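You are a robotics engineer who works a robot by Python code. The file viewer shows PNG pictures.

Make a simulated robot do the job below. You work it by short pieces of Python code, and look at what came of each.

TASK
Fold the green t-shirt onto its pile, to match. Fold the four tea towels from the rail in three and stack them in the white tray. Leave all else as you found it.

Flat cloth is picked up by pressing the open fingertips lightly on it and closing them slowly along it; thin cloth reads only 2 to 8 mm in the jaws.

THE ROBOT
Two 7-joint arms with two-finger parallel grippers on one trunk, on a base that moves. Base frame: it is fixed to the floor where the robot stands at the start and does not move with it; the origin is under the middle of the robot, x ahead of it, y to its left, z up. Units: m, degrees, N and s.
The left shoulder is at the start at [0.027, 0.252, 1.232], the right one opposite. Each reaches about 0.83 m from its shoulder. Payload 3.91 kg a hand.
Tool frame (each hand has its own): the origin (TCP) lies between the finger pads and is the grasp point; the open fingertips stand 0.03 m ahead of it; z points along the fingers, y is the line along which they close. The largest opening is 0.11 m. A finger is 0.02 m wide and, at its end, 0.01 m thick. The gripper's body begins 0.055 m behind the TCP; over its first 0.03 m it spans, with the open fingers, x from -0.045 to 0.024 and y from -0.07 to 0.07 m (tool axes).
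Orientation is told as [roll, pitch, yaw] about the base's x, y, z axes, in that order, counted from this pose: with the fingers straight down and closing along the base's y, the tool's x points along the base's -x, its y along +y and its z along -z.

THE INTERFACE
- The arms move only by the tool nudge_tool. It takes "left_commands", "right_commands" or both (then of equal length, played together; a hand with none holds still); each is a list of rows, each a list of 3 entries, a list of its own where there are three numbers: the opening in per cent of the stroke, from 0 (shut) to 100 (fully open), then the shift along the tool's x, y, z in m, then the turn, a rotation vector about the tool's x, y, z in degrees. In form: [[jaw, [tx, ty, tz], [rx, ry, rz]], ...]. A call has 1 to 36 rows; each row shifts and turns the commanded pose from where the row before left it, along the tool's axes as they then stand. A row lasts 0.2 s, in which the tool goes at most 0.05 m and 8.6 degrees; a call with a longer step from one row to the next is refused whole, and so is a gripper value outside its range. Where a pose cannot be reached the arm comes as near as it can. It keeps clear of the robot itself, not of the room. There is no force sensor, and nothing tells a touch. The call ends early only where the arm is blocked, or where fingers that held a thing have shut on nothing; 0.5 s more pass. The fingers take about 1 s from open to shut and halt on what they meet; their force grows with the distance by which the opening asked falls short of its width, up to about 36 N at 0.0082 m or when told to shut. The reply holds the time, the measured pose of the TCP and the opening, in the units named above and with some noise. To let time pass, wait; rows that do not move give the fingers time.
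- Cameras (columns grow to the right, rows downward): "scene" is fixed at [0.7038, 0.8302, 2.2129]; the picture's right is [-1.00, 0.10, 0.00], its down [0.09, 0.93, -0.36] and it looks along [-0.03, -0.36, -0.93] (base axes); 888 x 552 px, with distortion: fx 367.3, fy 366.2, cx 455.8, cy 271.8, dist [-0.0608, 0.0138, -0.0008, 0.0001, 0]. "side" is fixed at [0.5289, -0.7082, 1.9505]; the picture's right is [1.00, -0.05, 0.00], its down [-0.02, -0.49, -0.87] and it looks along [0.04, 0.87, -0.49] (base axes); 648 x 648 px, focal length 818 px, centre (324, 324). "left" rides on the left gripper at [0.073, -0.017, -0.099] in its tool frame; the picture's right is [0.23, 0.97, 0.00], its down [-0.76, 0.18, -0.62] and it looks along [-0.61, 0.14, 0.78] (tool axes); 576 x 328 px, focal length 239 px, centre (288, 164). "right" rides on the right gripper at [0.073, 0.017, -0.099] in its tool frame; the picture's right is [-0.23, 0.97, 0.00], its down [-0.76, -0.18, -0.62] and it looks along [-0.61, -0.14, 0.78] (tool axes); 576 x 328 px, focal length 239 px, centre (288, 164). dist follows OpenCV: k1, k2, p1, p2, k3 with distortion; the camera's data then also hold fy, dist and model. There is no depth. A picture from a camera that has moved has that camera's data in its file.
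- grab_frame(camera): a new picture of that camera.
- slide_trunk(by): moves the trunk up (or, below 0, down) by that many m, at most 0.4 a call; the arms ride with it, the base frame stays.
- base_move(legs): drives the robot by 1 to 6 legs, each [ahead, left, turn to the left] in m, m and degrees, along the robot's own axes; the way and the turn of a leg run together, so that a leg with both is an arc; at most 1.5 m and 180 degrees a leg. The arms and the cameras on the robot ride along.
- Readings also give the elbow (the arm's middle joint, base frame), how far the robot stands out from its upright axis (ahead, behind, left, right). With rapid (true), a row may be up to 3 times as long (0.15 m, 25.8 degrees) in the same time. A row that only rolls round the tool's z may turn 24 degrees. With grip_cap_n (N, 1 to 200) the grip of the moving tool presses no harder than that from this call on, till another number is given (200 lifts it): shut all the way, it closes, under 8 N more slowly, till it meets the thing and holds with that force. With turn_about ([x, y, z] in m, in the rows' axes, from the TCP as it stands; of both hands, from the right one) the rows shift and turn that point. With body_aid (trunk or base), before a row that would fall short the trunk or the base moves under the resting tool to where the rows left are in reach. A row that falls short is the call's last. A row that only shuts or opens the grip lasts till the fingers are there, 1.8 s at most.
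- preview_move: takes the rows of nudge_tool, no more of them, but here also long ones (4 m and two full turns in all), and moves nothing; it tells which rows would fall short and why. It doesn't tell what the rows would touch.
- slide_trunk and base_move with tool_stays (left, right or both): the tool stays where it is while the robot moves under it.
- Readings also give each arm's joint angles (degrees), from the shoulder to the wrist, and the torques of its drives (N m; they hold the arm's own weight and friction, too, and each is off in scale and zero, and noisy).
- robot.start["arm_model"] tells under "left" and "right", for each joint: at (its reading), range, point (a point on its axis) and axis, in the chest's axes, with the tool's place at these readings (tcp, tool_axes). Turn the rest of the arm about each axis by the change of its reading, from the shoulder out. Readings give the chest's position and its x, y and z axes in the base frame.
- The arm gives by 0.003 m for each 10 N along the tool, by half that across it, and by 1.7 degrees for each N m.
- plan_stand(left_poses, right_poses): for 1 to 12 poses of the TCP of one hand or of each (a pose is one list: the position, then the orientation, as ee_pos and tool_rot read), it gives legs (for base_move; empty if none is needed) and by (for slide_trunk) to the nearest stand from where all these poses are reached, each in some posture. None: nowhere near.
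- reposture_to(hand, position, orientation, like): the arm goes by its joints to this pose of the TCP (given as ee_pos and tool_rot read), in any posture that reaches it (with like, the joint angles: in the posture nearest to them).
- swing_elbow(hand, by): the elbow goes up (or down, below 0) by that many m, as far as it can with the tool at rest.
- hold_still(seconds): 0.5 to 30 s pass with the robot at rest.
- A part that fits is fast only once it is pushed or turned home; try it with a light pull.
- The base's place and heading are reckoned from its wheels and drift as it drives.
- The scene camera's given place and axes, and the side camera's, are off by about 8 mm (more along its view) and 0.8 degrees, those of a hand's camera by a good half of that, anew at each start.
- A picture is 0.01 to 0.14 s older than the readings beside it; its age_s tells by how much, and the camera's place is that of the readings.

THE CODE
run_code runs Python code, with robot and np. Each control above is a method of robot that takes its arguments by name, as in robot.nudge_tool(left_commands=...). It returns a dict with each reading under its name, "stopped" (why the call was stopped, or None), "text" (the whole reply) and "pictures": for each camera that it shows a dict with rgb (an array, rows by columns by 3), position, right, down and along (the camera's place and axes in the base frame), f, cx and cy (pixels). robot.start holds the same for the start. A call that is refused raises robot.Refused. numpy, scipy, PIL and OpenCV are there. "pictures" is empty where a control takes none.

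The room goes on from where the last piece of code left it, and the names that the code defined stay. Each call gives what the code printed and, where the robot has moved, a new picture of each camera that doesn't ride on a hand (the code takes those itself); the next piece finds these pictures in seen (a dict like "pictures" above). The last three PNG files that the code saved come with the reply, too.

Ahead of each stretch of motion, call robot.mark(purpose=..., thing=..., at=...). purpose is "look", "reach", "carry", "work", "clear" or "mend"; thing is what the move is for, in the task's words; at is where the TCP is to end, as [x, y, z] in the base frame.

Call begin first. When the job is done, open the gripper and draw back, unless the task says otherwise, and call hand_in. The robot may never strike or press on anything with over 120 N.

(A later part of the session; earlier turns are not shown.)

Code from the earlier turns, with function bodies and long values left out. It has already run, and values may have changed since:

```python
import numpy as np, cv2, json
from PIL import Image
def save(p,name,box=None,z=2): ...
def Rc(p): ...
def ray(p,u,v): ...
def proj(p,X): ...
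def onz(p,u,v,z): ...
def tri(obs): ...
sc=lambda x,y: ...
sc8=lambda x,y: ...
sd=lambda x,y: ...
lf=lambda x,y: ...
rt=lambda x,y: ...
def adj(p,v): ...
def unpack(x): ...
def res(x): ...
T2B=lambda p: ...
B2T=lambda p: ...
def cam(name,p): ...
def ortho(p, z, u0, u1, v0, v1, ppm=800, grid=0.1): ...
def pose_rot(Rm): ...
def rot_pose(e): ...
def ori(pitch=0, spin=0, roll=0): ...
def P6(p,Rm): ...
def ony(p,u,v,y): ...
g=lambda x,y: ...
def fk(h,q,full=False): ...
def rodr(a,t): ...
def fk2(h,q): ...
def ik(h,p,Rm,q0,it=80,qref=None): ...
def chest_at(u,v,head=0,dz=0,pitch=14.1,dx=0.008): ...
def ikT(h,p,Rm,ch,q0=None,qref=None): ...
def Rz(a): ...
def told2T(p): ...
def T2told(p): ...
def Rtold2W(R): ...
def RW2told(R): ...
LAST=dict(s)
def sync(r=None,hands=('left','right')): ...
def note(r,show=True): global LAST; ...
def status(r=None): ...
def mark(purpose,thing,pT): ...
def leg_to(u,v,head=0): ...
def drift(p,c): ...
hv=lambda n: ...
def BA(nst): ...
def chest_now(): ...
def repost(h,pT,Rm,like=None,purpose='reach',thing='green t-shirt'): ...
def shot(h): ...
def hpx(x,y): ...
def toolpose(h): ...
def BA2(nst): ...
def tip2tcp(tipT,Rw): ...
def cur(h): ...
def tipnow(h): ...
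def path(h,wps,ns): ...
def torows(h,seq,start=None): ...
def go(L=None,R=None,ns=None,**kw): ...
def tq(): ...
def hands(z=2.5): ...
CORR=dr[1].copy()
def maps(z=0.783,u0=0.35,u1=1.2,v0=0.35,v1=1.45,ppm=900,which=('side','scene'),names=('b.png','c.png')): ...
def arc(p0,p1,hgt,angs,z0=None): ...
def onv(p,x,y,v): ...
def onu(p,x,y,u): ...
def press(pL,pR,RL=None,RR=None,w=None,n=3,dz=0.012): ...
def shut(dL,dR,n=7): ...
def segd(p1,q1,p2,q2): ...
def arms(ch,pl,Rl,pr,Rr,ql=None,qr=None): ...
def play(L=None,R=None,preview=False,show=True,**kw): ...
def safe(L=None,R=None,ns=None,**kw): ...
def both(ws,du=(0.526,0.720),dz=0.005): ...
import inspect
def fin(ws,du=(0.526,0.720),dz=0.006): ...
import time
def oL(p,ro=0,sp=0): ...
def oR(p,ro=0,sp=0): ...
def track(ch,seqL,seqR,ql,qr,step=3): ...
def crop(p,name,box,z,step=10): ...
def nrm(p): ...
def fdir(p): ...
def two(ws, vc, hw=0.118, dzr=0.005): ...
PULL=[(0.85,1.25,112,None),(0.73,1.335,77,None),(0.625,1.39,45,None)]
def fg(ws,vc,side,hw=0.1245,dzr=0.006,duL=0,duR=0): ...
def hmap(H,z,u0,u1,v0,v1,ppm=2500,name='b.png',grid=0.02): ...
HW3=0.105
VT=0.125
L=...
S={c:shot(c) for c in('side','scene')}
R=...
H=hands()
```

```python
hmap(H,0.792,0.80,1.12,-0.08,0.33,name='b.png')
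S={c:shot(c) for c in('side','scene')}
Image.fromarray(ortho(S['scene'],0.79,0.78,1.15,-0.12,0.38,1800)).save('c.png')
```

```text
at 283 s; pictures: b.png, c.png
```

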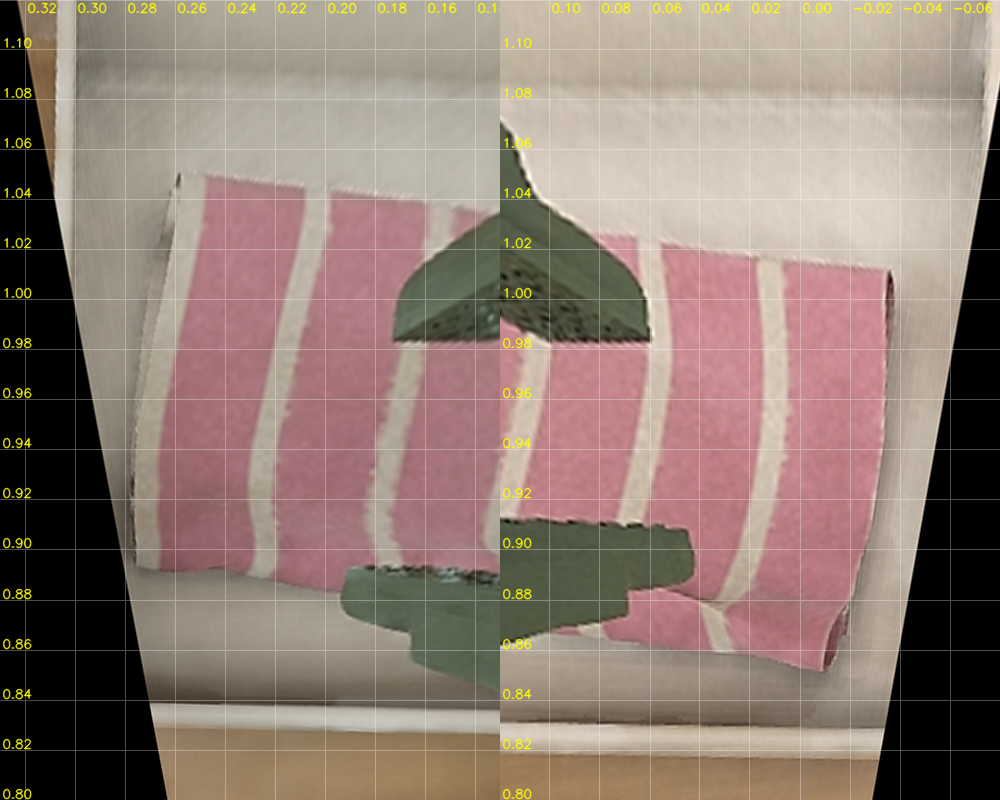

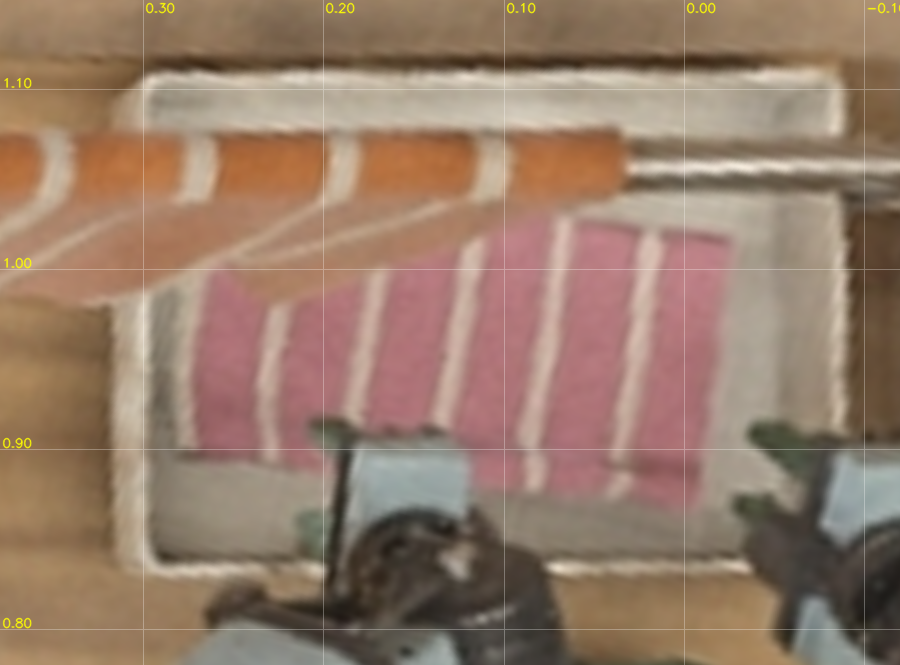

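```python
mark('mend','pink tea towel',[0.975,0.01,0.822])
r=safe(None,[([0.95,0.01,0.83],oR(35),0.004),([0.958,0.01,0.7965],None,None)],[3,3])
```

```text
rows 6 max step 0.0437 3.3 every row is in reach
l T [0.8693 0.2298 0.9208] err [-0.9 -0.4  0.5] w 0.0396 q [99, 11, -102, 72, 66, -66, -20] elb [0.64 0.48 1.17]
r T [0.9412 0.0095 0.8221] err [ 0.4 -0.4  1. ] w 0.0038 q [89, 20, -108, 59, 52, -40, -26] elb [ 0.61 -0.15  1.12]
base T [0.273 0.194] head -0.4 chest [0.285 0.194 1.228] pitch 15.9 t 284.8
at 285 s; pictures: scene, side
```

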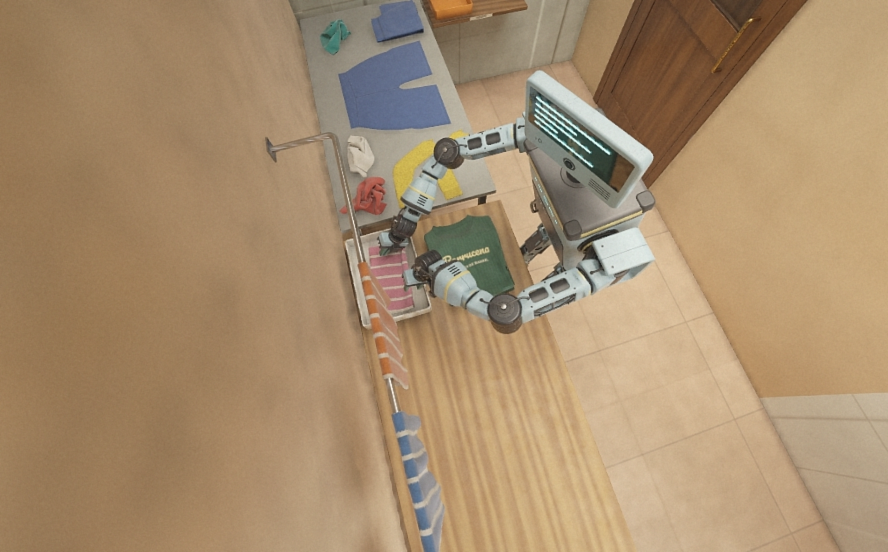

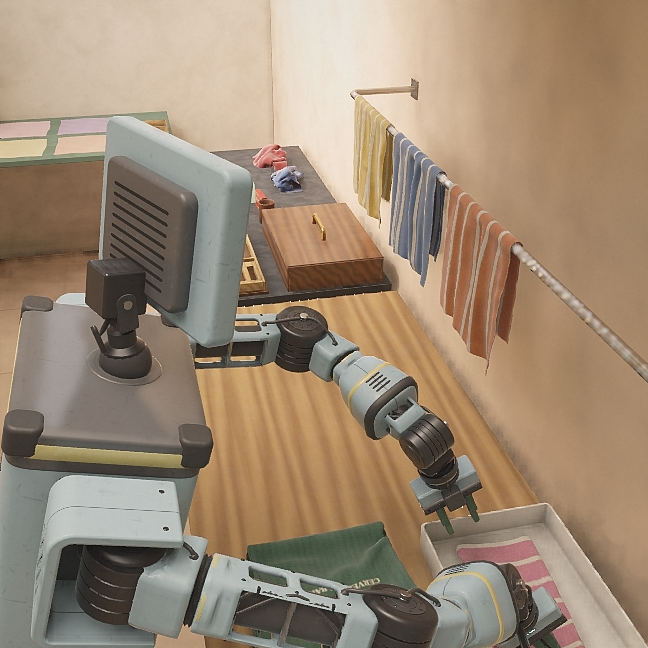

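```python
r=safe(None,[([0.985,0.01,0.7958],None,None),([0.985,0.01,0.803],None,None)],[3,1],show=False)
mark('clear','pink tea towel',[0.87,0.05,0.96])
L=[([0.885,0.25,0.91],oL(25),0.045),([0.87,0.29,0.95],oL(40),0.05)]
R=[([0.965,0.02,0.87],oR(35),0.02),([0.88,0.055,0.955],oR(40),0.05)]
r=safe(L,R,[2,4])
H=hands()
hmap(H,0.792,0.80,1.12,-0.08,0.33,name='b.png')
S={c:shot(c) for c in('side','scene')}
Image.fromarray(ortho(S['scene'],0.79,0.78,1.15,-0.12,0.38,1800)).save('c.png')
```

```text
rows 4 max step 0.014 0.0 every row is in reach
rows 6 max step 0.0374 3.8 every row is in reach
l T [0.8513 0.2895 0.9736] err [ 0.7 -0.4  0.6] w 0.0506 q [105, 26, -106, 99, 44, -67, -2] elb [0.62 0.57 1.21]
r T [0.8617 0.0541 0.9785] err [ 1.1 -0.8  0.5] w 0.0504 q [106, 31, -106, 99, 45, -64, -6] elb [ 0.6  -0.21  1.21]
base T [0.273 0.194] head -0.4 chest [0.286 0.194 1.227] pitch 16.0 t 287.8
at 288 s; pictures: scene, side, a.png, b.png, c.png
```

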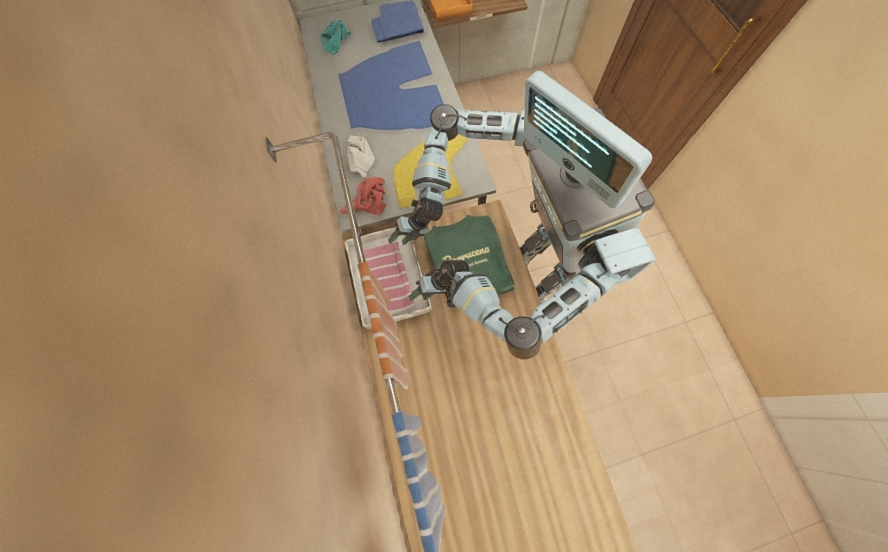

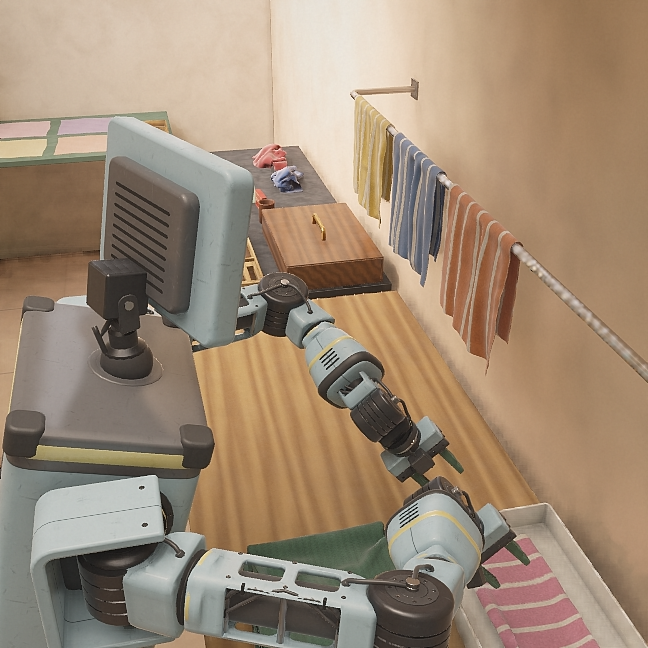

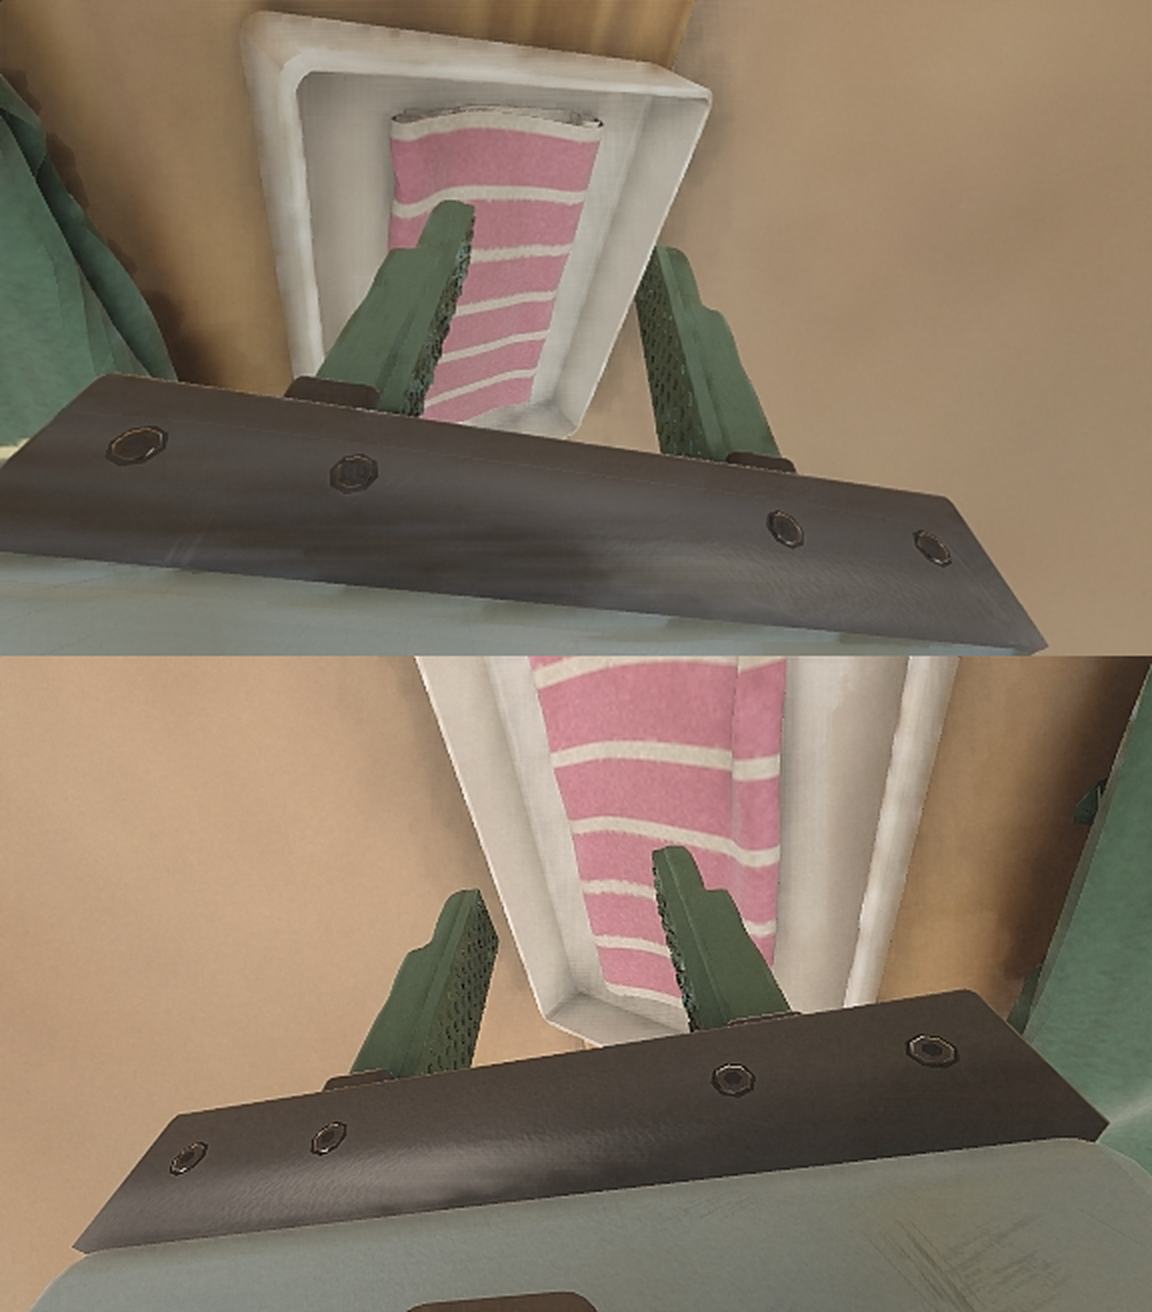

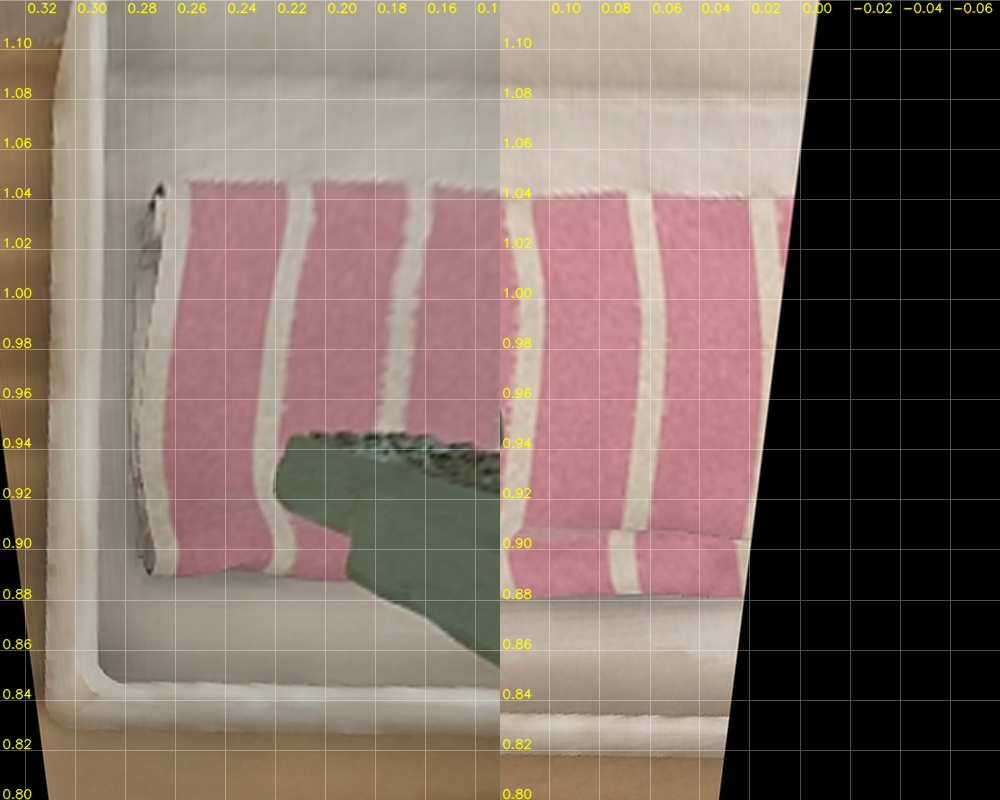

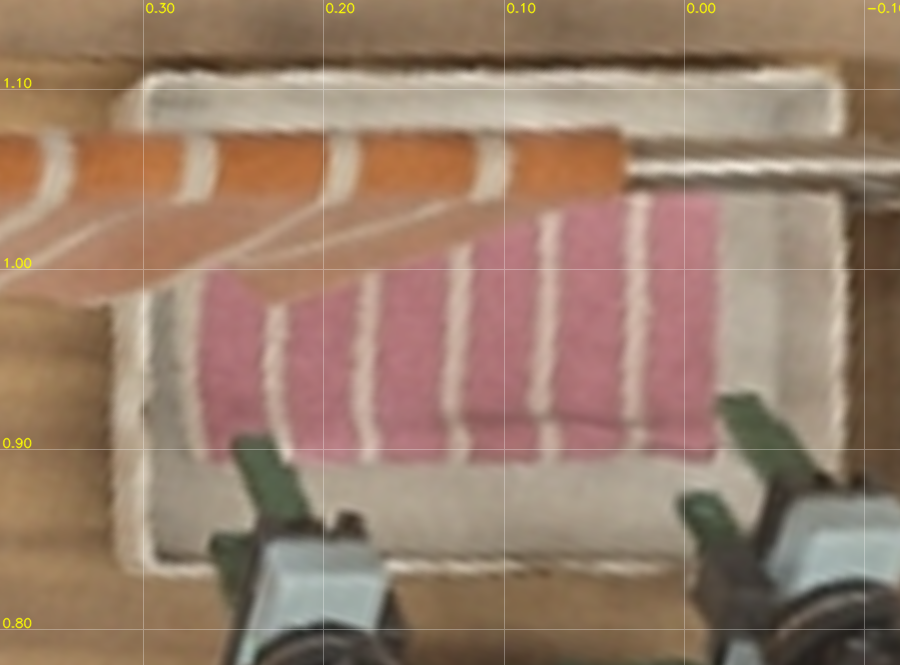

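```python
mark('reach','orange tea towel',[0.93,0.575,1.15])
r=robot.base_move(legs=[leg_to(0.245,0.515,0)]); note(r,False); sync(r); status(r)
L,R=two([(0.85,1.02,90,0.05),(0.865,1.095,138,0.05)],0.457,0.125,0.0)
r=safe(L,R,[6,6])
S={c:shot(c) for c in('left','right','side','scene')}
crop(S['left'],'a.png',(170,20,420,230),4)
crop(S['right'],'b.png',(170,20,420,230),4)
crop(S['side'],'c.png',(420,260,540,390),7)
```

```text
l T [0.8203 0.6095 0.9734] err [0. 0. 0.] w 0.0506 q [104, 26, -106, 99, 44, -67, -2] elb [0.59 0.89 1.21]
r T [0.8317 0.3742 0.9782] err [0. 0. 0.] w 0.0504 q [106, 31, -106, 99, 45, -64, -6] elb [0.57 0.11 1.21]
base T [0.24  0.515] head -0.0 chest [0.256 0.512 1.228] pitch 16.0 t 291.3
rows 12 max step 0.0131 8.4 every row is in reach
l T [0.8443 0.5831 1.0733] err [-0.8  0.9  0.6] w 0.0506 q [87, 12, -115, 70, -62, -100, 39] elb [0.58 0.8  1.1 ]
r T [0.8444 0.3327 1.0728] err [-0.7  0.6  0.1] w 0.0504 q [87, 27, -114, 78, -68, -97, 45] elb [0.56 0.13 1.11]
base T [0.24  0.515] head -0.0 chest [0.255 0.514 1.228] pitch 16.0 t 294.2
at 294 s; pictures: scene, side, a.png, b.png, c.png
```

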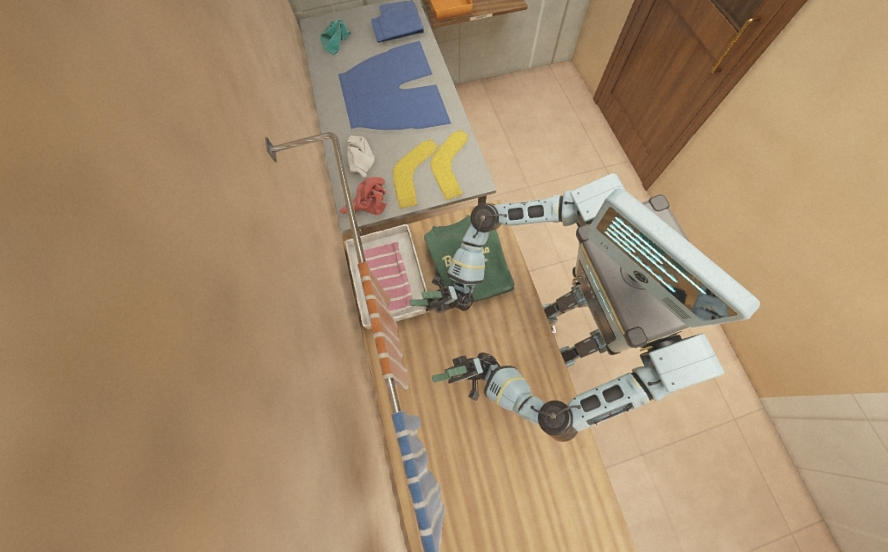

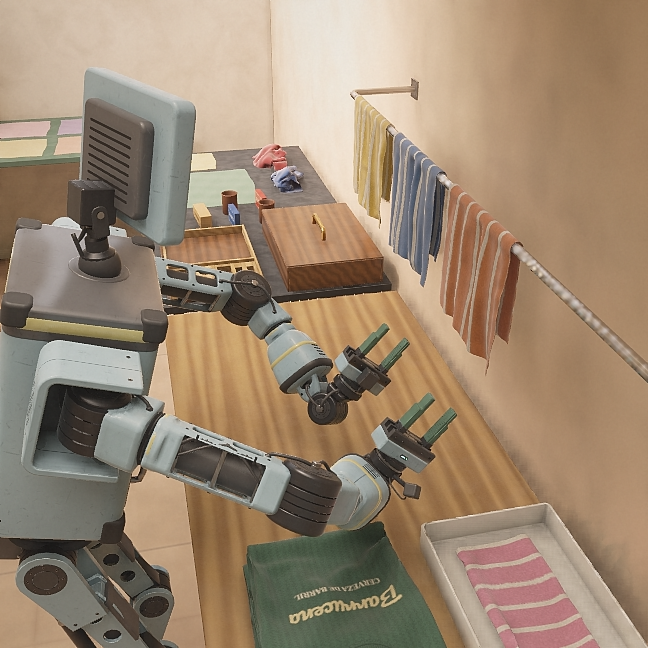

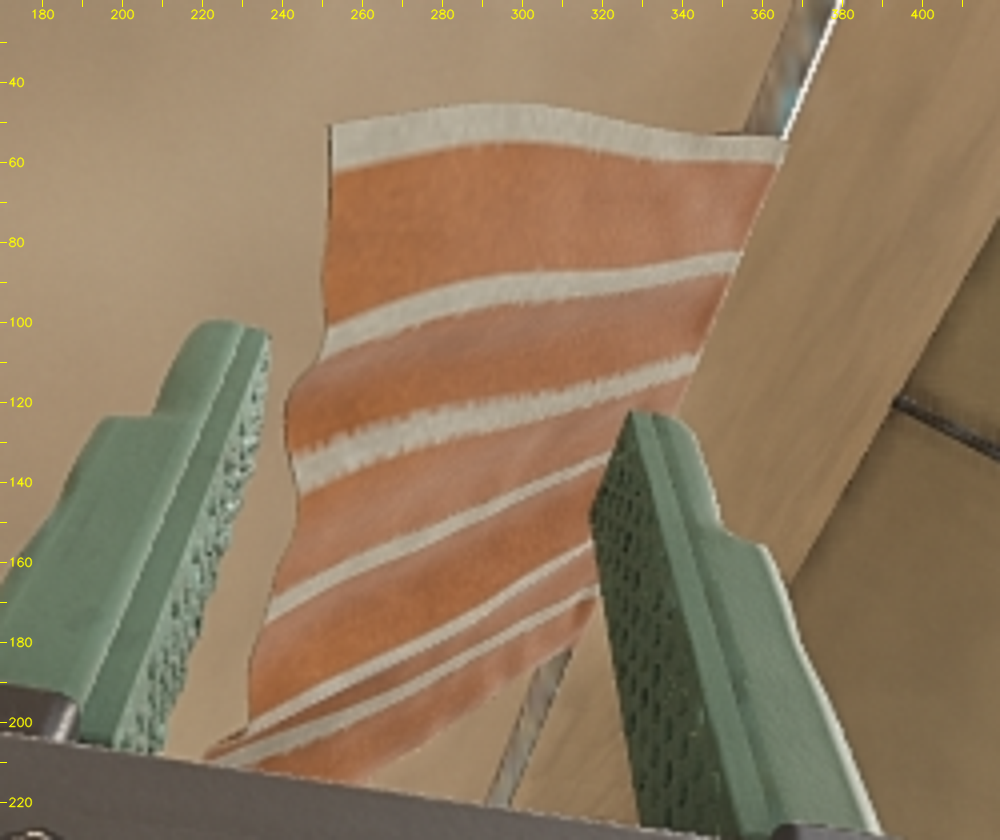

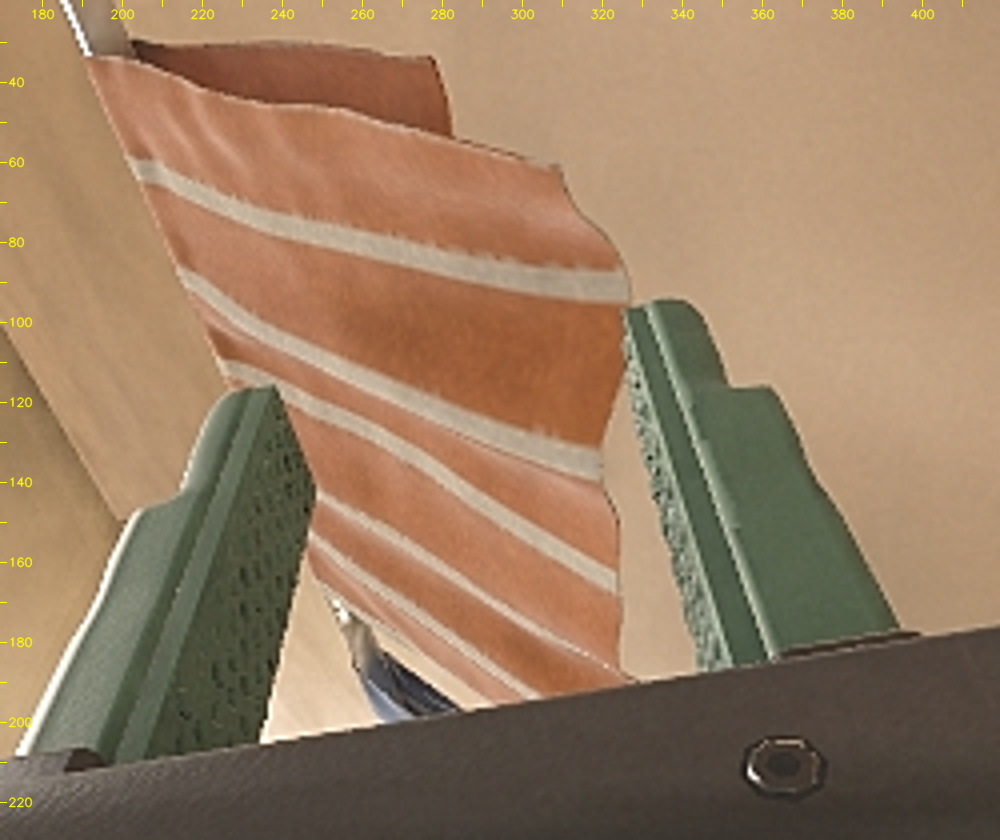

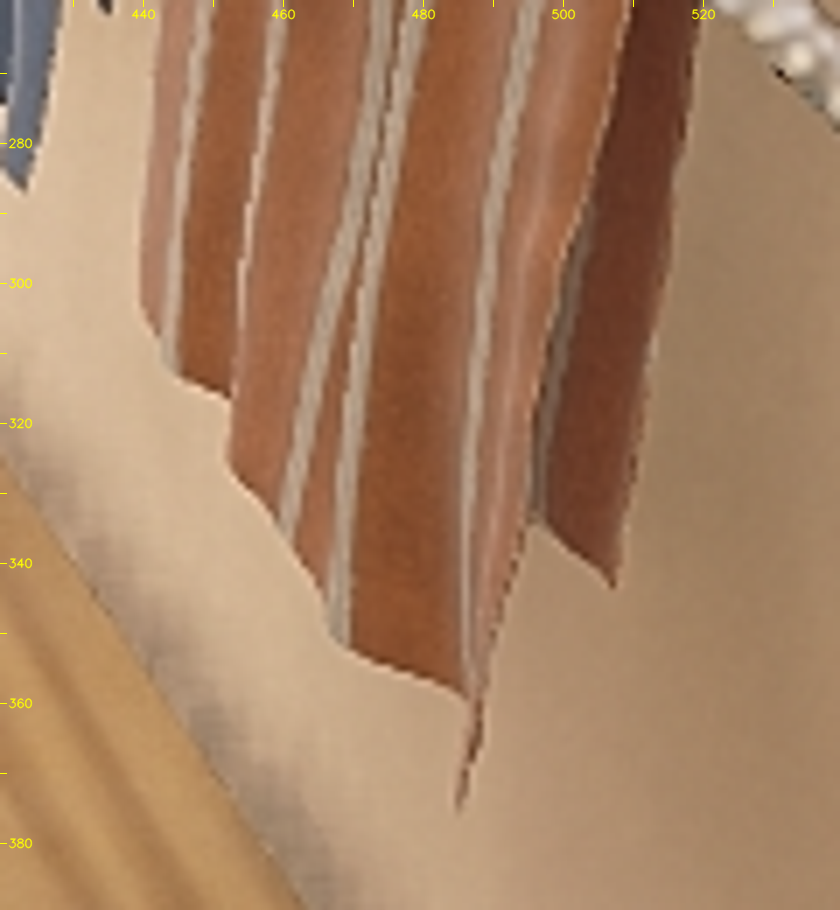

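```python
pts={'s1':dict(left=(250.5,106),side=(443.5,311.5)),
's3':dict(left=(236,173),right=(323.5,165.5),side=(460,336.5)),
's4':dict(left=(231,201),right=(319.5,136),side=(468,351.5)),
's5':dict(right=(327,91),side=(486,359)),
'cornerR':dict(right=(309,61),side=(485,375.5)),
}
for k,d in pts.items():
    X,e=tri([(S[c],*xy) for c,xy in d.items()]); print(k,np.round(B2T(X),4),e)
crop(S['scene'],'a.png',(360,340,430,410),10)
for z in (1.155,1.16,1.165): print(np.round(B2T(onz(S['left'],251.5,50.5,z)),4))
X,e=tri([(S['left'],251.5,50.5),(S['scene'],407,388.5)]); print('cornerL',np.round(B2T(X),4),e)
```

```text
s1 [0.9442 0.5471 1.1565] [array([ 4.5, -2.6]), array([1.2, 2.3])]
s3 [0.9446 0.4559 1.152 ] [array([ 4.9, -1.2]), array([1.6, 1.1]), array([1.6, 2. ])]
s4 [0.9423 0.4091 1.1473] [array([ 4.2, -1. ]), array([1.9, 1.4]), array([1.5, 1.9])]
s5 [0.9619 0.3689 1.1539] [array([-3.1,  3.7]), array([2.3, 1.4])]
cornerR [0.9414 0.3285 1.1486] [array([-1.8,  2.4]), array([1.2, 0.8])]
[0.9576 0.5932 1.155 ]
[0.9628 0.5913 1.16  ]
[0.968  0.5894 1.165 ]
cornerL [0.9552 0.6003 1.1504] [array([-0.9, -7.4]), array([ 0.3, -2.2])]
at 294 s; pictures: a.png
```

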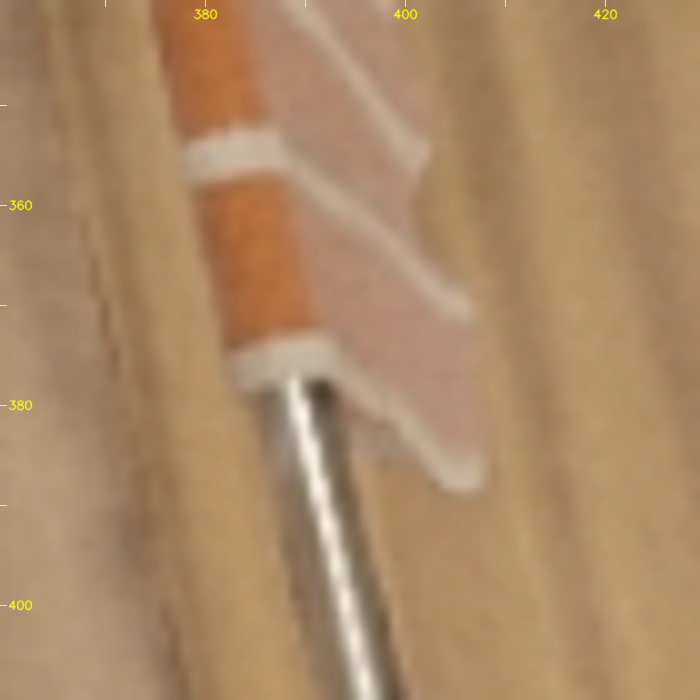

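```python
print(CORR); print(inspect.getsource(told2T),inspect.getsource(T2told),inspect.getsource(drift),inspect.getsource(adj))
def tipcorners(h):
    p=told2T(LAST[h+'_ee_pos']); Rw=Rtold2W(rot_pose(LAST[h+'_tool_rot'])); w=LAST[h+'_gripper_width']
    return np.array([T2B(p)+Rw@[x,s*y,0.03] for s in(-1,1) for y in(w/2,w/2+0.009) for x in(-0.01,0.01)])
def overlay(p,box,z,name):
    im=Image.fromarray(p['rgb']).crop(box); im=np.array(im.resize((im.width*z,im.height*z),Image.BICUBIC))
    for h in('left','right'):
        for x,y in proj(p,tipcorners(h)): cv2.circle(im,(int((x-box[0]+.5)*z),int((y-box[1]+.5)*z)),2,(255,0,0),-1)
    Image.fromarray(im).save(name)
overlay(S['side'],(355,310,475,440),8,'a.png'); overlay(S['scene'],(395,280,475,395),9,'b.png')
```

```text
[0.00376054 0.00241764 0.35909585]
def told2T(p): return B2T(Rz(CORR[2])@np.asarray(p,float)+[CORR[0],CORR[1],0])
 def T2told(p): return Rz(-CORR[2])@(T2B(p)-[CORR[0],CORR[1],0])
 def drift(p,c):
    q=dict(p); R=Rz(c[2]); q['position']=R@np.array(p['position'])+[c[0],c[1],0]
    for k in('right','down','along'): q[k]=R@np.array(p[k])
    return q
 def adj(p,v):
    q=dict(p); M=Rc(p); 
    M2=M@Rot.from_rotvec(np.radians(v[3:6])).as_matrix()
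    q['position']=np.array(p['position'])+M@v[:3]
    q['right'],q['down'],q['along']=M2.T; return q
at 294 s; pictures: a.png, b.png
```

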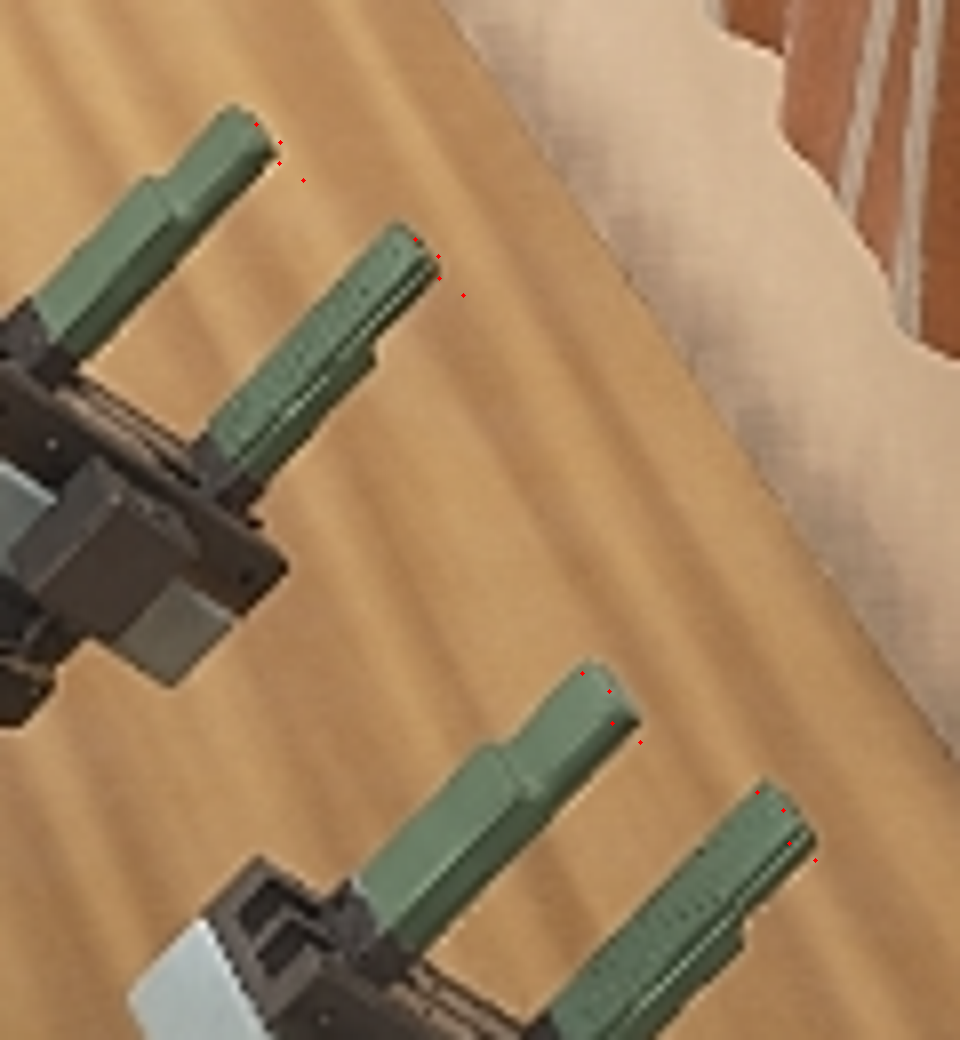

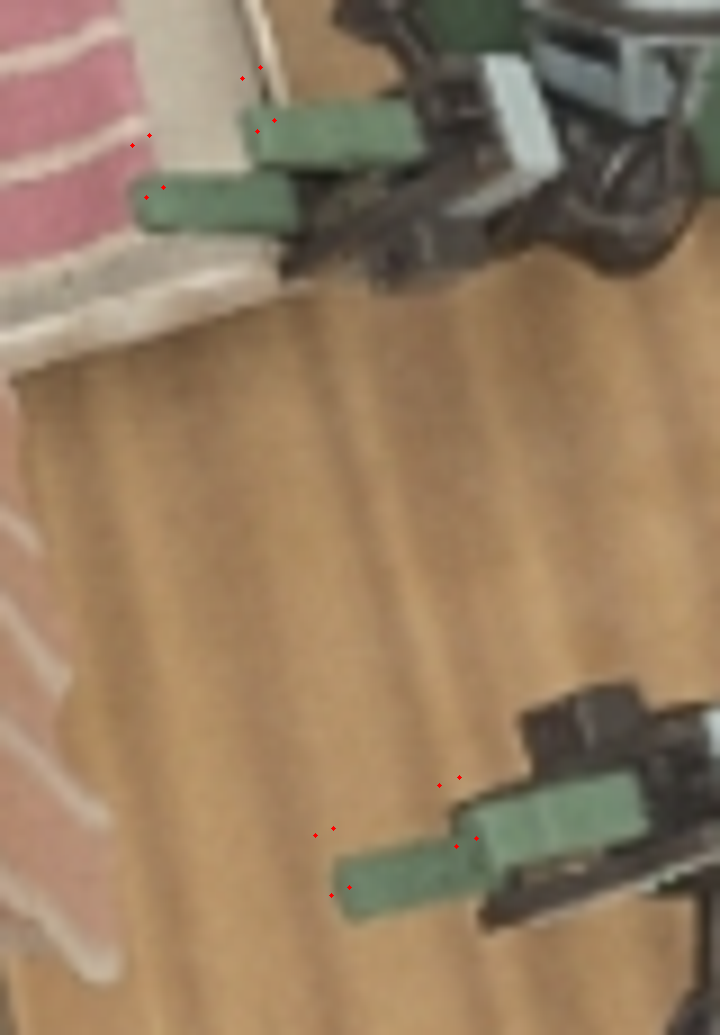

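```python
def fixdrift(du,dv):
    d=T2B([du,dv,0]); CORR[0]+=d[0]; CORR[1]+=d[1]
fixdrift(-0.001,0.010)
S={c:shot(c) for c in('left','right','side','scene')}
pts['cornerL']=dict(left=(251.5,50.5),scene=(406.5,388.5))
pts['s1']['scene']=(406,370.5)
pts['s1']['left']=(250.5,106)
for k,d in pts.items():
    X,e=tri([(S[c],*xy) for c,xy in d.items()]); print(k,np.round(B2T(X),4),e)
for z in (1.155,1.16,1.165): print(np.round(B2T(onz(S['left'],251.5,50.5,z)),4))
overlay(S['side'],(355,310,475,440),6,'a.png'); overlay(S['scene'],(395,280,475,395),7,'b.png')
```

```text
s1 [0.9463 0.5565 1.1545] [array([ 0.9, -3.1]), array([0.5, 0.8]), array([ 0.4, -0.8])]
s3 [0.9447 0.4637 1.1508] [array([ 3.3, -0.1]), array([ 2.7, -0.4]), array([0.1, 0.5])]
s4 [0.9424 0.4168 1.1462] [array([ 2.8, -0. ]), array([ 3.1, -0.6]), array([-0.1,  0.3])]
s5 [0.9621 0.3762 1.1516] [array([-1. ,  1.2]), array([0.7, 0.4])]
cornerR [0.9417 0.336  1.1461] [array([ 0.7, -0.9]), array([-0.4, -0.3])]
cornerL [0.9575 0.6044 1.1553] [array([-0.2, -1.7]), array([ 0.1, -0.5])]
[0.9566 0.6032 1.155 ]
[0.9618 0.6013 1.16  ]
[0.967  0.5994 1.165 ]
at 294 s; pictures: a.png, b.png
```

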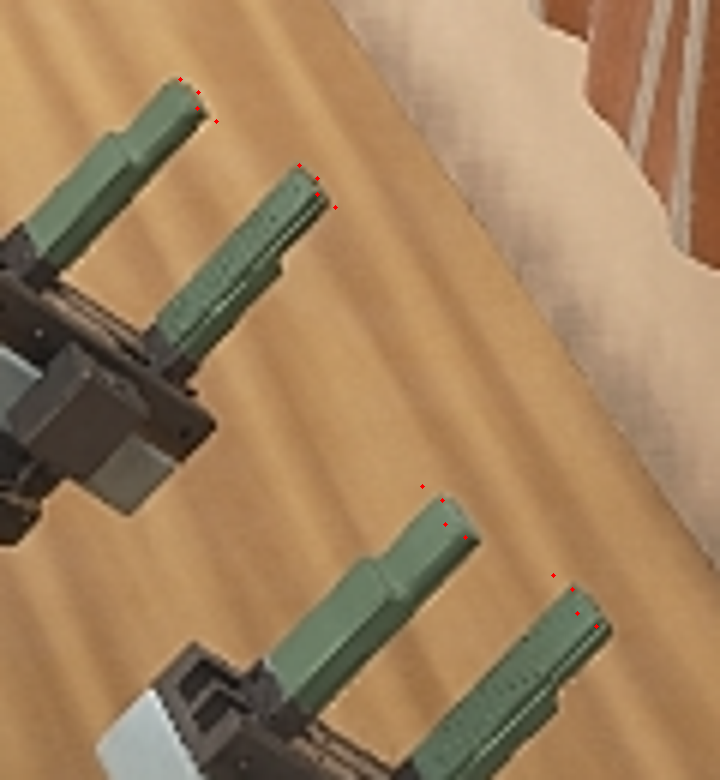

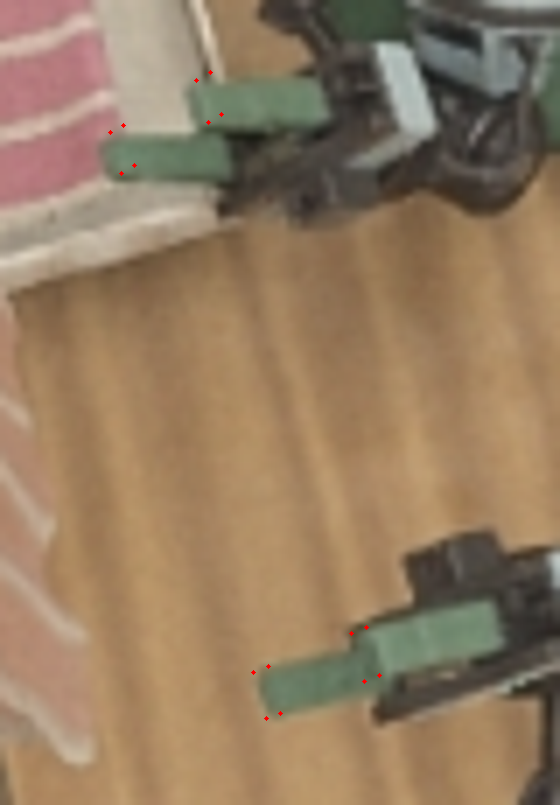

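```python
def railgrip(PL,PR,thing,w=0.05):
    mark('reach',thing,np.array(PL)-0.03*fdir(140))
    gL=np.array(PL)+nrm(140)*w/2; gR=np.array(PR)+nrm(140)*w/2
    L=[(gL-0.045*fdir(140),oL(140),w),(gL,None,None)]; R=[(gR-0.045*fdir(140),oR(140),w),(gR,None,None)]
    return safe(L,R,[3,3])
r=railgrip([0.957,0.586,1.182],[0.956,0.353,1.176],'orange tea towel')
H=hands()
```

```text
rows 6 max step 0.0372 0.7 every row is in reach
l T [0.9567 0.5873 1.143 ] err [-0.4  1.3  0.1] w 0.0506 q [89, -3, -109, 32, -60, -80, 57] elb [0.59 0.73 1.12]
r T [0.9559 0.354  1.1375] err [-0.2  0.9  0.6] w 0.0504 q [91, 13, -110, 46, -63, -82, 59] elb [0.59 0.22 1.13]
base T [0.239 0.525] head -0.0 chest [0.254 0.524 1.228] pitch 16.0 t 296.0
at 296 s; pictures: scene, side, a.png
```

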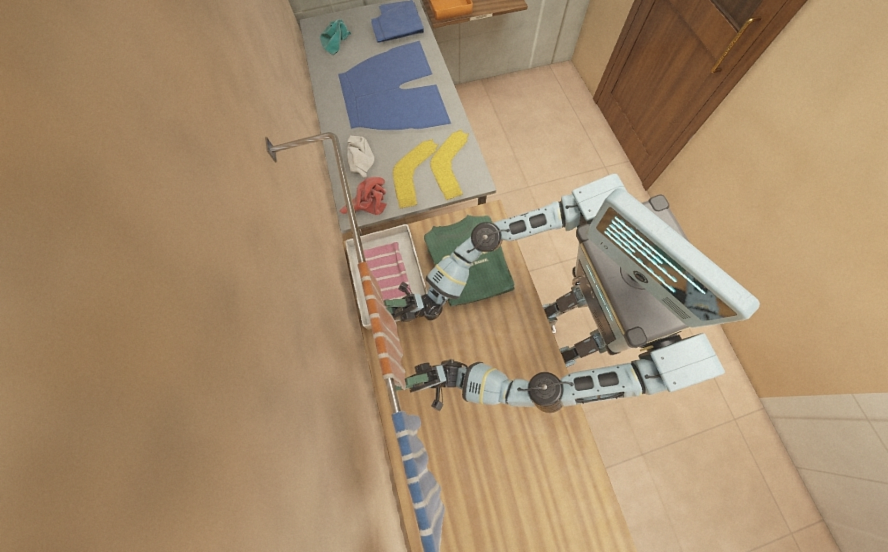

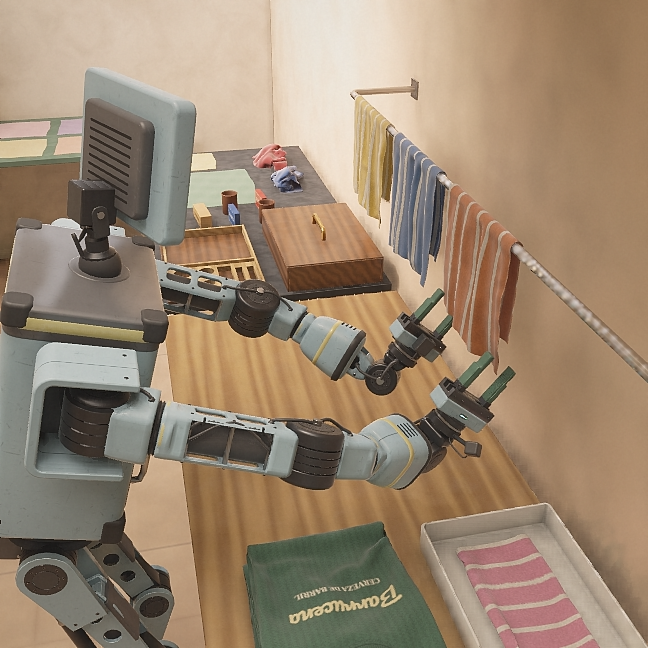

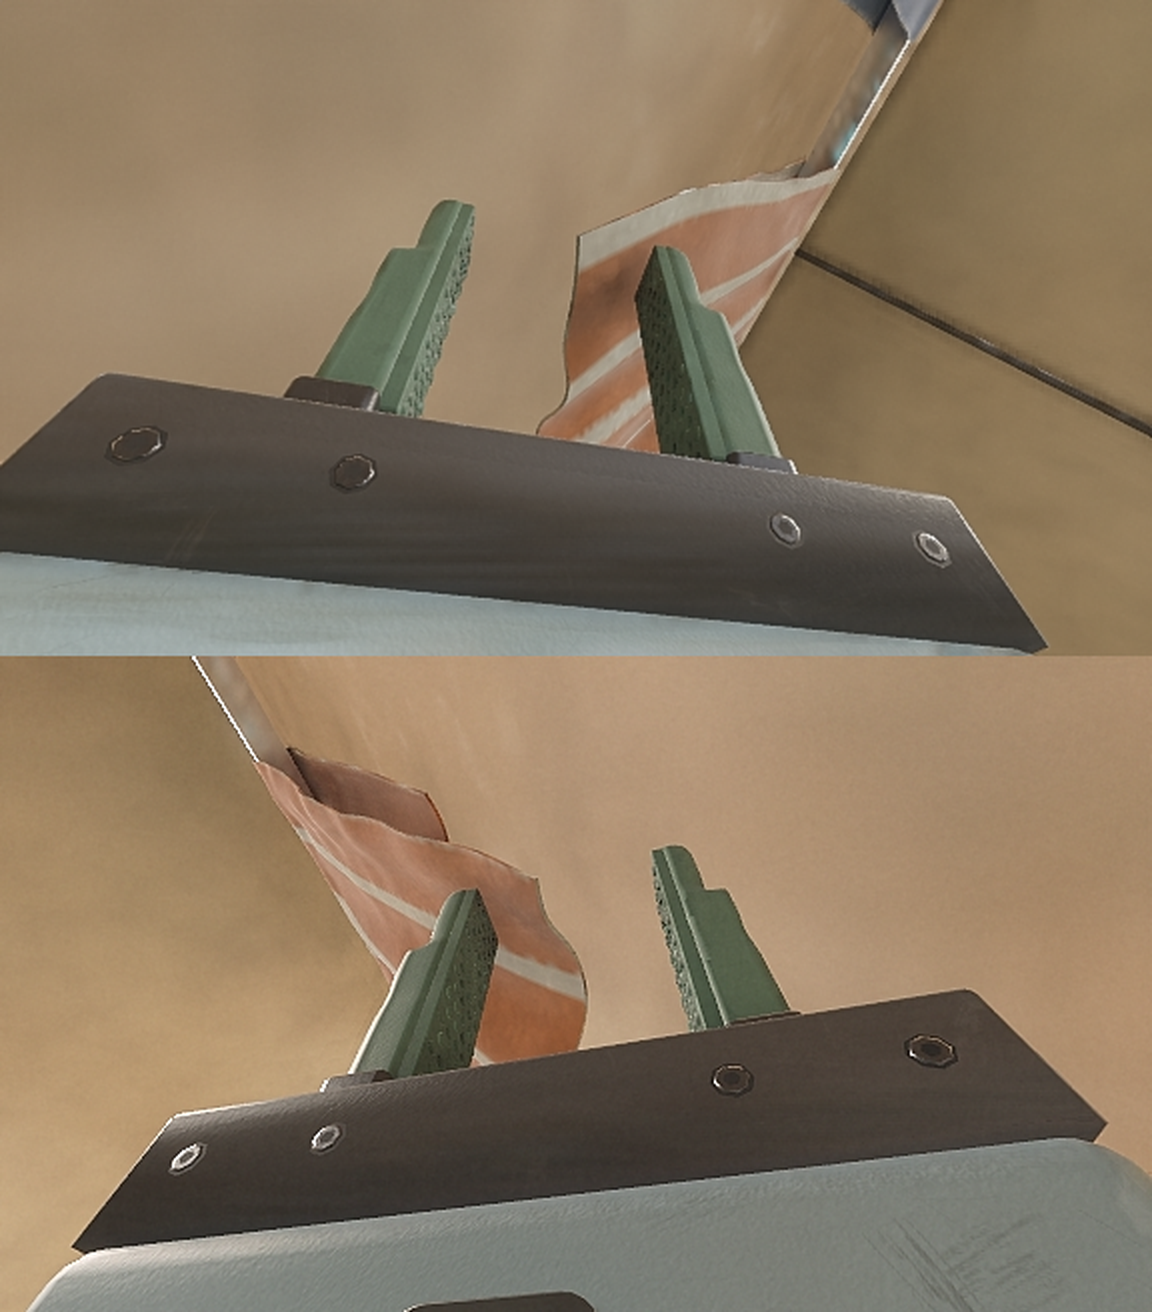

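```python
r=shut(-nrm(140)*0.024,-nrm(140)*0.024,n=5)
assert min(LAST['left_gripper_width'],LAST['right_gripper_width'])>0.0012
HW=0.128
mark('carry','orange tea towel',[0.80,0.525+HW,0.93])
L,R=two(PULL,0.47,HW)
for k,(dv,hw) in enumerate([(0,0.121),(0.005,0.126),(0.02,HW)]):
    L[k][0][1]=0.47+dv+hw; R[k][0][1]=0.47+dv-hw
r=safe(L,R,[4,5,5])
time.sleep(1.0)
H=hands()
for u0,p0 in[(0.50,3),(0.49,0)]:
    L,R=two([(u0,1.25,p0,None)],0.525,HW); go(L,R,[6],preview=True)
```

```text
l T [0.9382 0.5876 1.1583] err [-0.5  1.5 -0.1] w 0.0022 q [93, 3, -111, 47, -58, -85, 50] elb [0.6  0.77 1.14]
r T [0.9377 0.354  1.1534] err [0. 1. 1.] w 0.0022 q [94, 18, -109, 58, -63, -84, 53] elb [0.59 0.19 1.14]
base T [0.239 0.525] head -0.0 chest [0.255 0.524 1.227] pitch 16.2 t 297.6
rows 14 max step 0.0383 7.0 every row is in reach
l T [0.6036 0.6188 1.4106] err [-0.3  0.8 -0.6] w 0.0022 q [150, 28, -72, 112, 95, -107, -6] elb [0.49 0.91 1.44]
r T [0.6039 0.3624 1.416 ] err [ 0.   0.4 -0.2] w 0.0022 q [148, 39, -69, 115, 96, -108, -13] elb [0.47 0.08 1.41]
base T [0.239 0.525] head -0.0 chest [0.255 0.524 1.227] pitch 16.1 t 301.4
rows 6 max step 0.0292 7.0 every row is in reach
rows 6 max step 0.0302 7.5 every row is in reach
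at 304 s; pictures: scene, side, a.png
```

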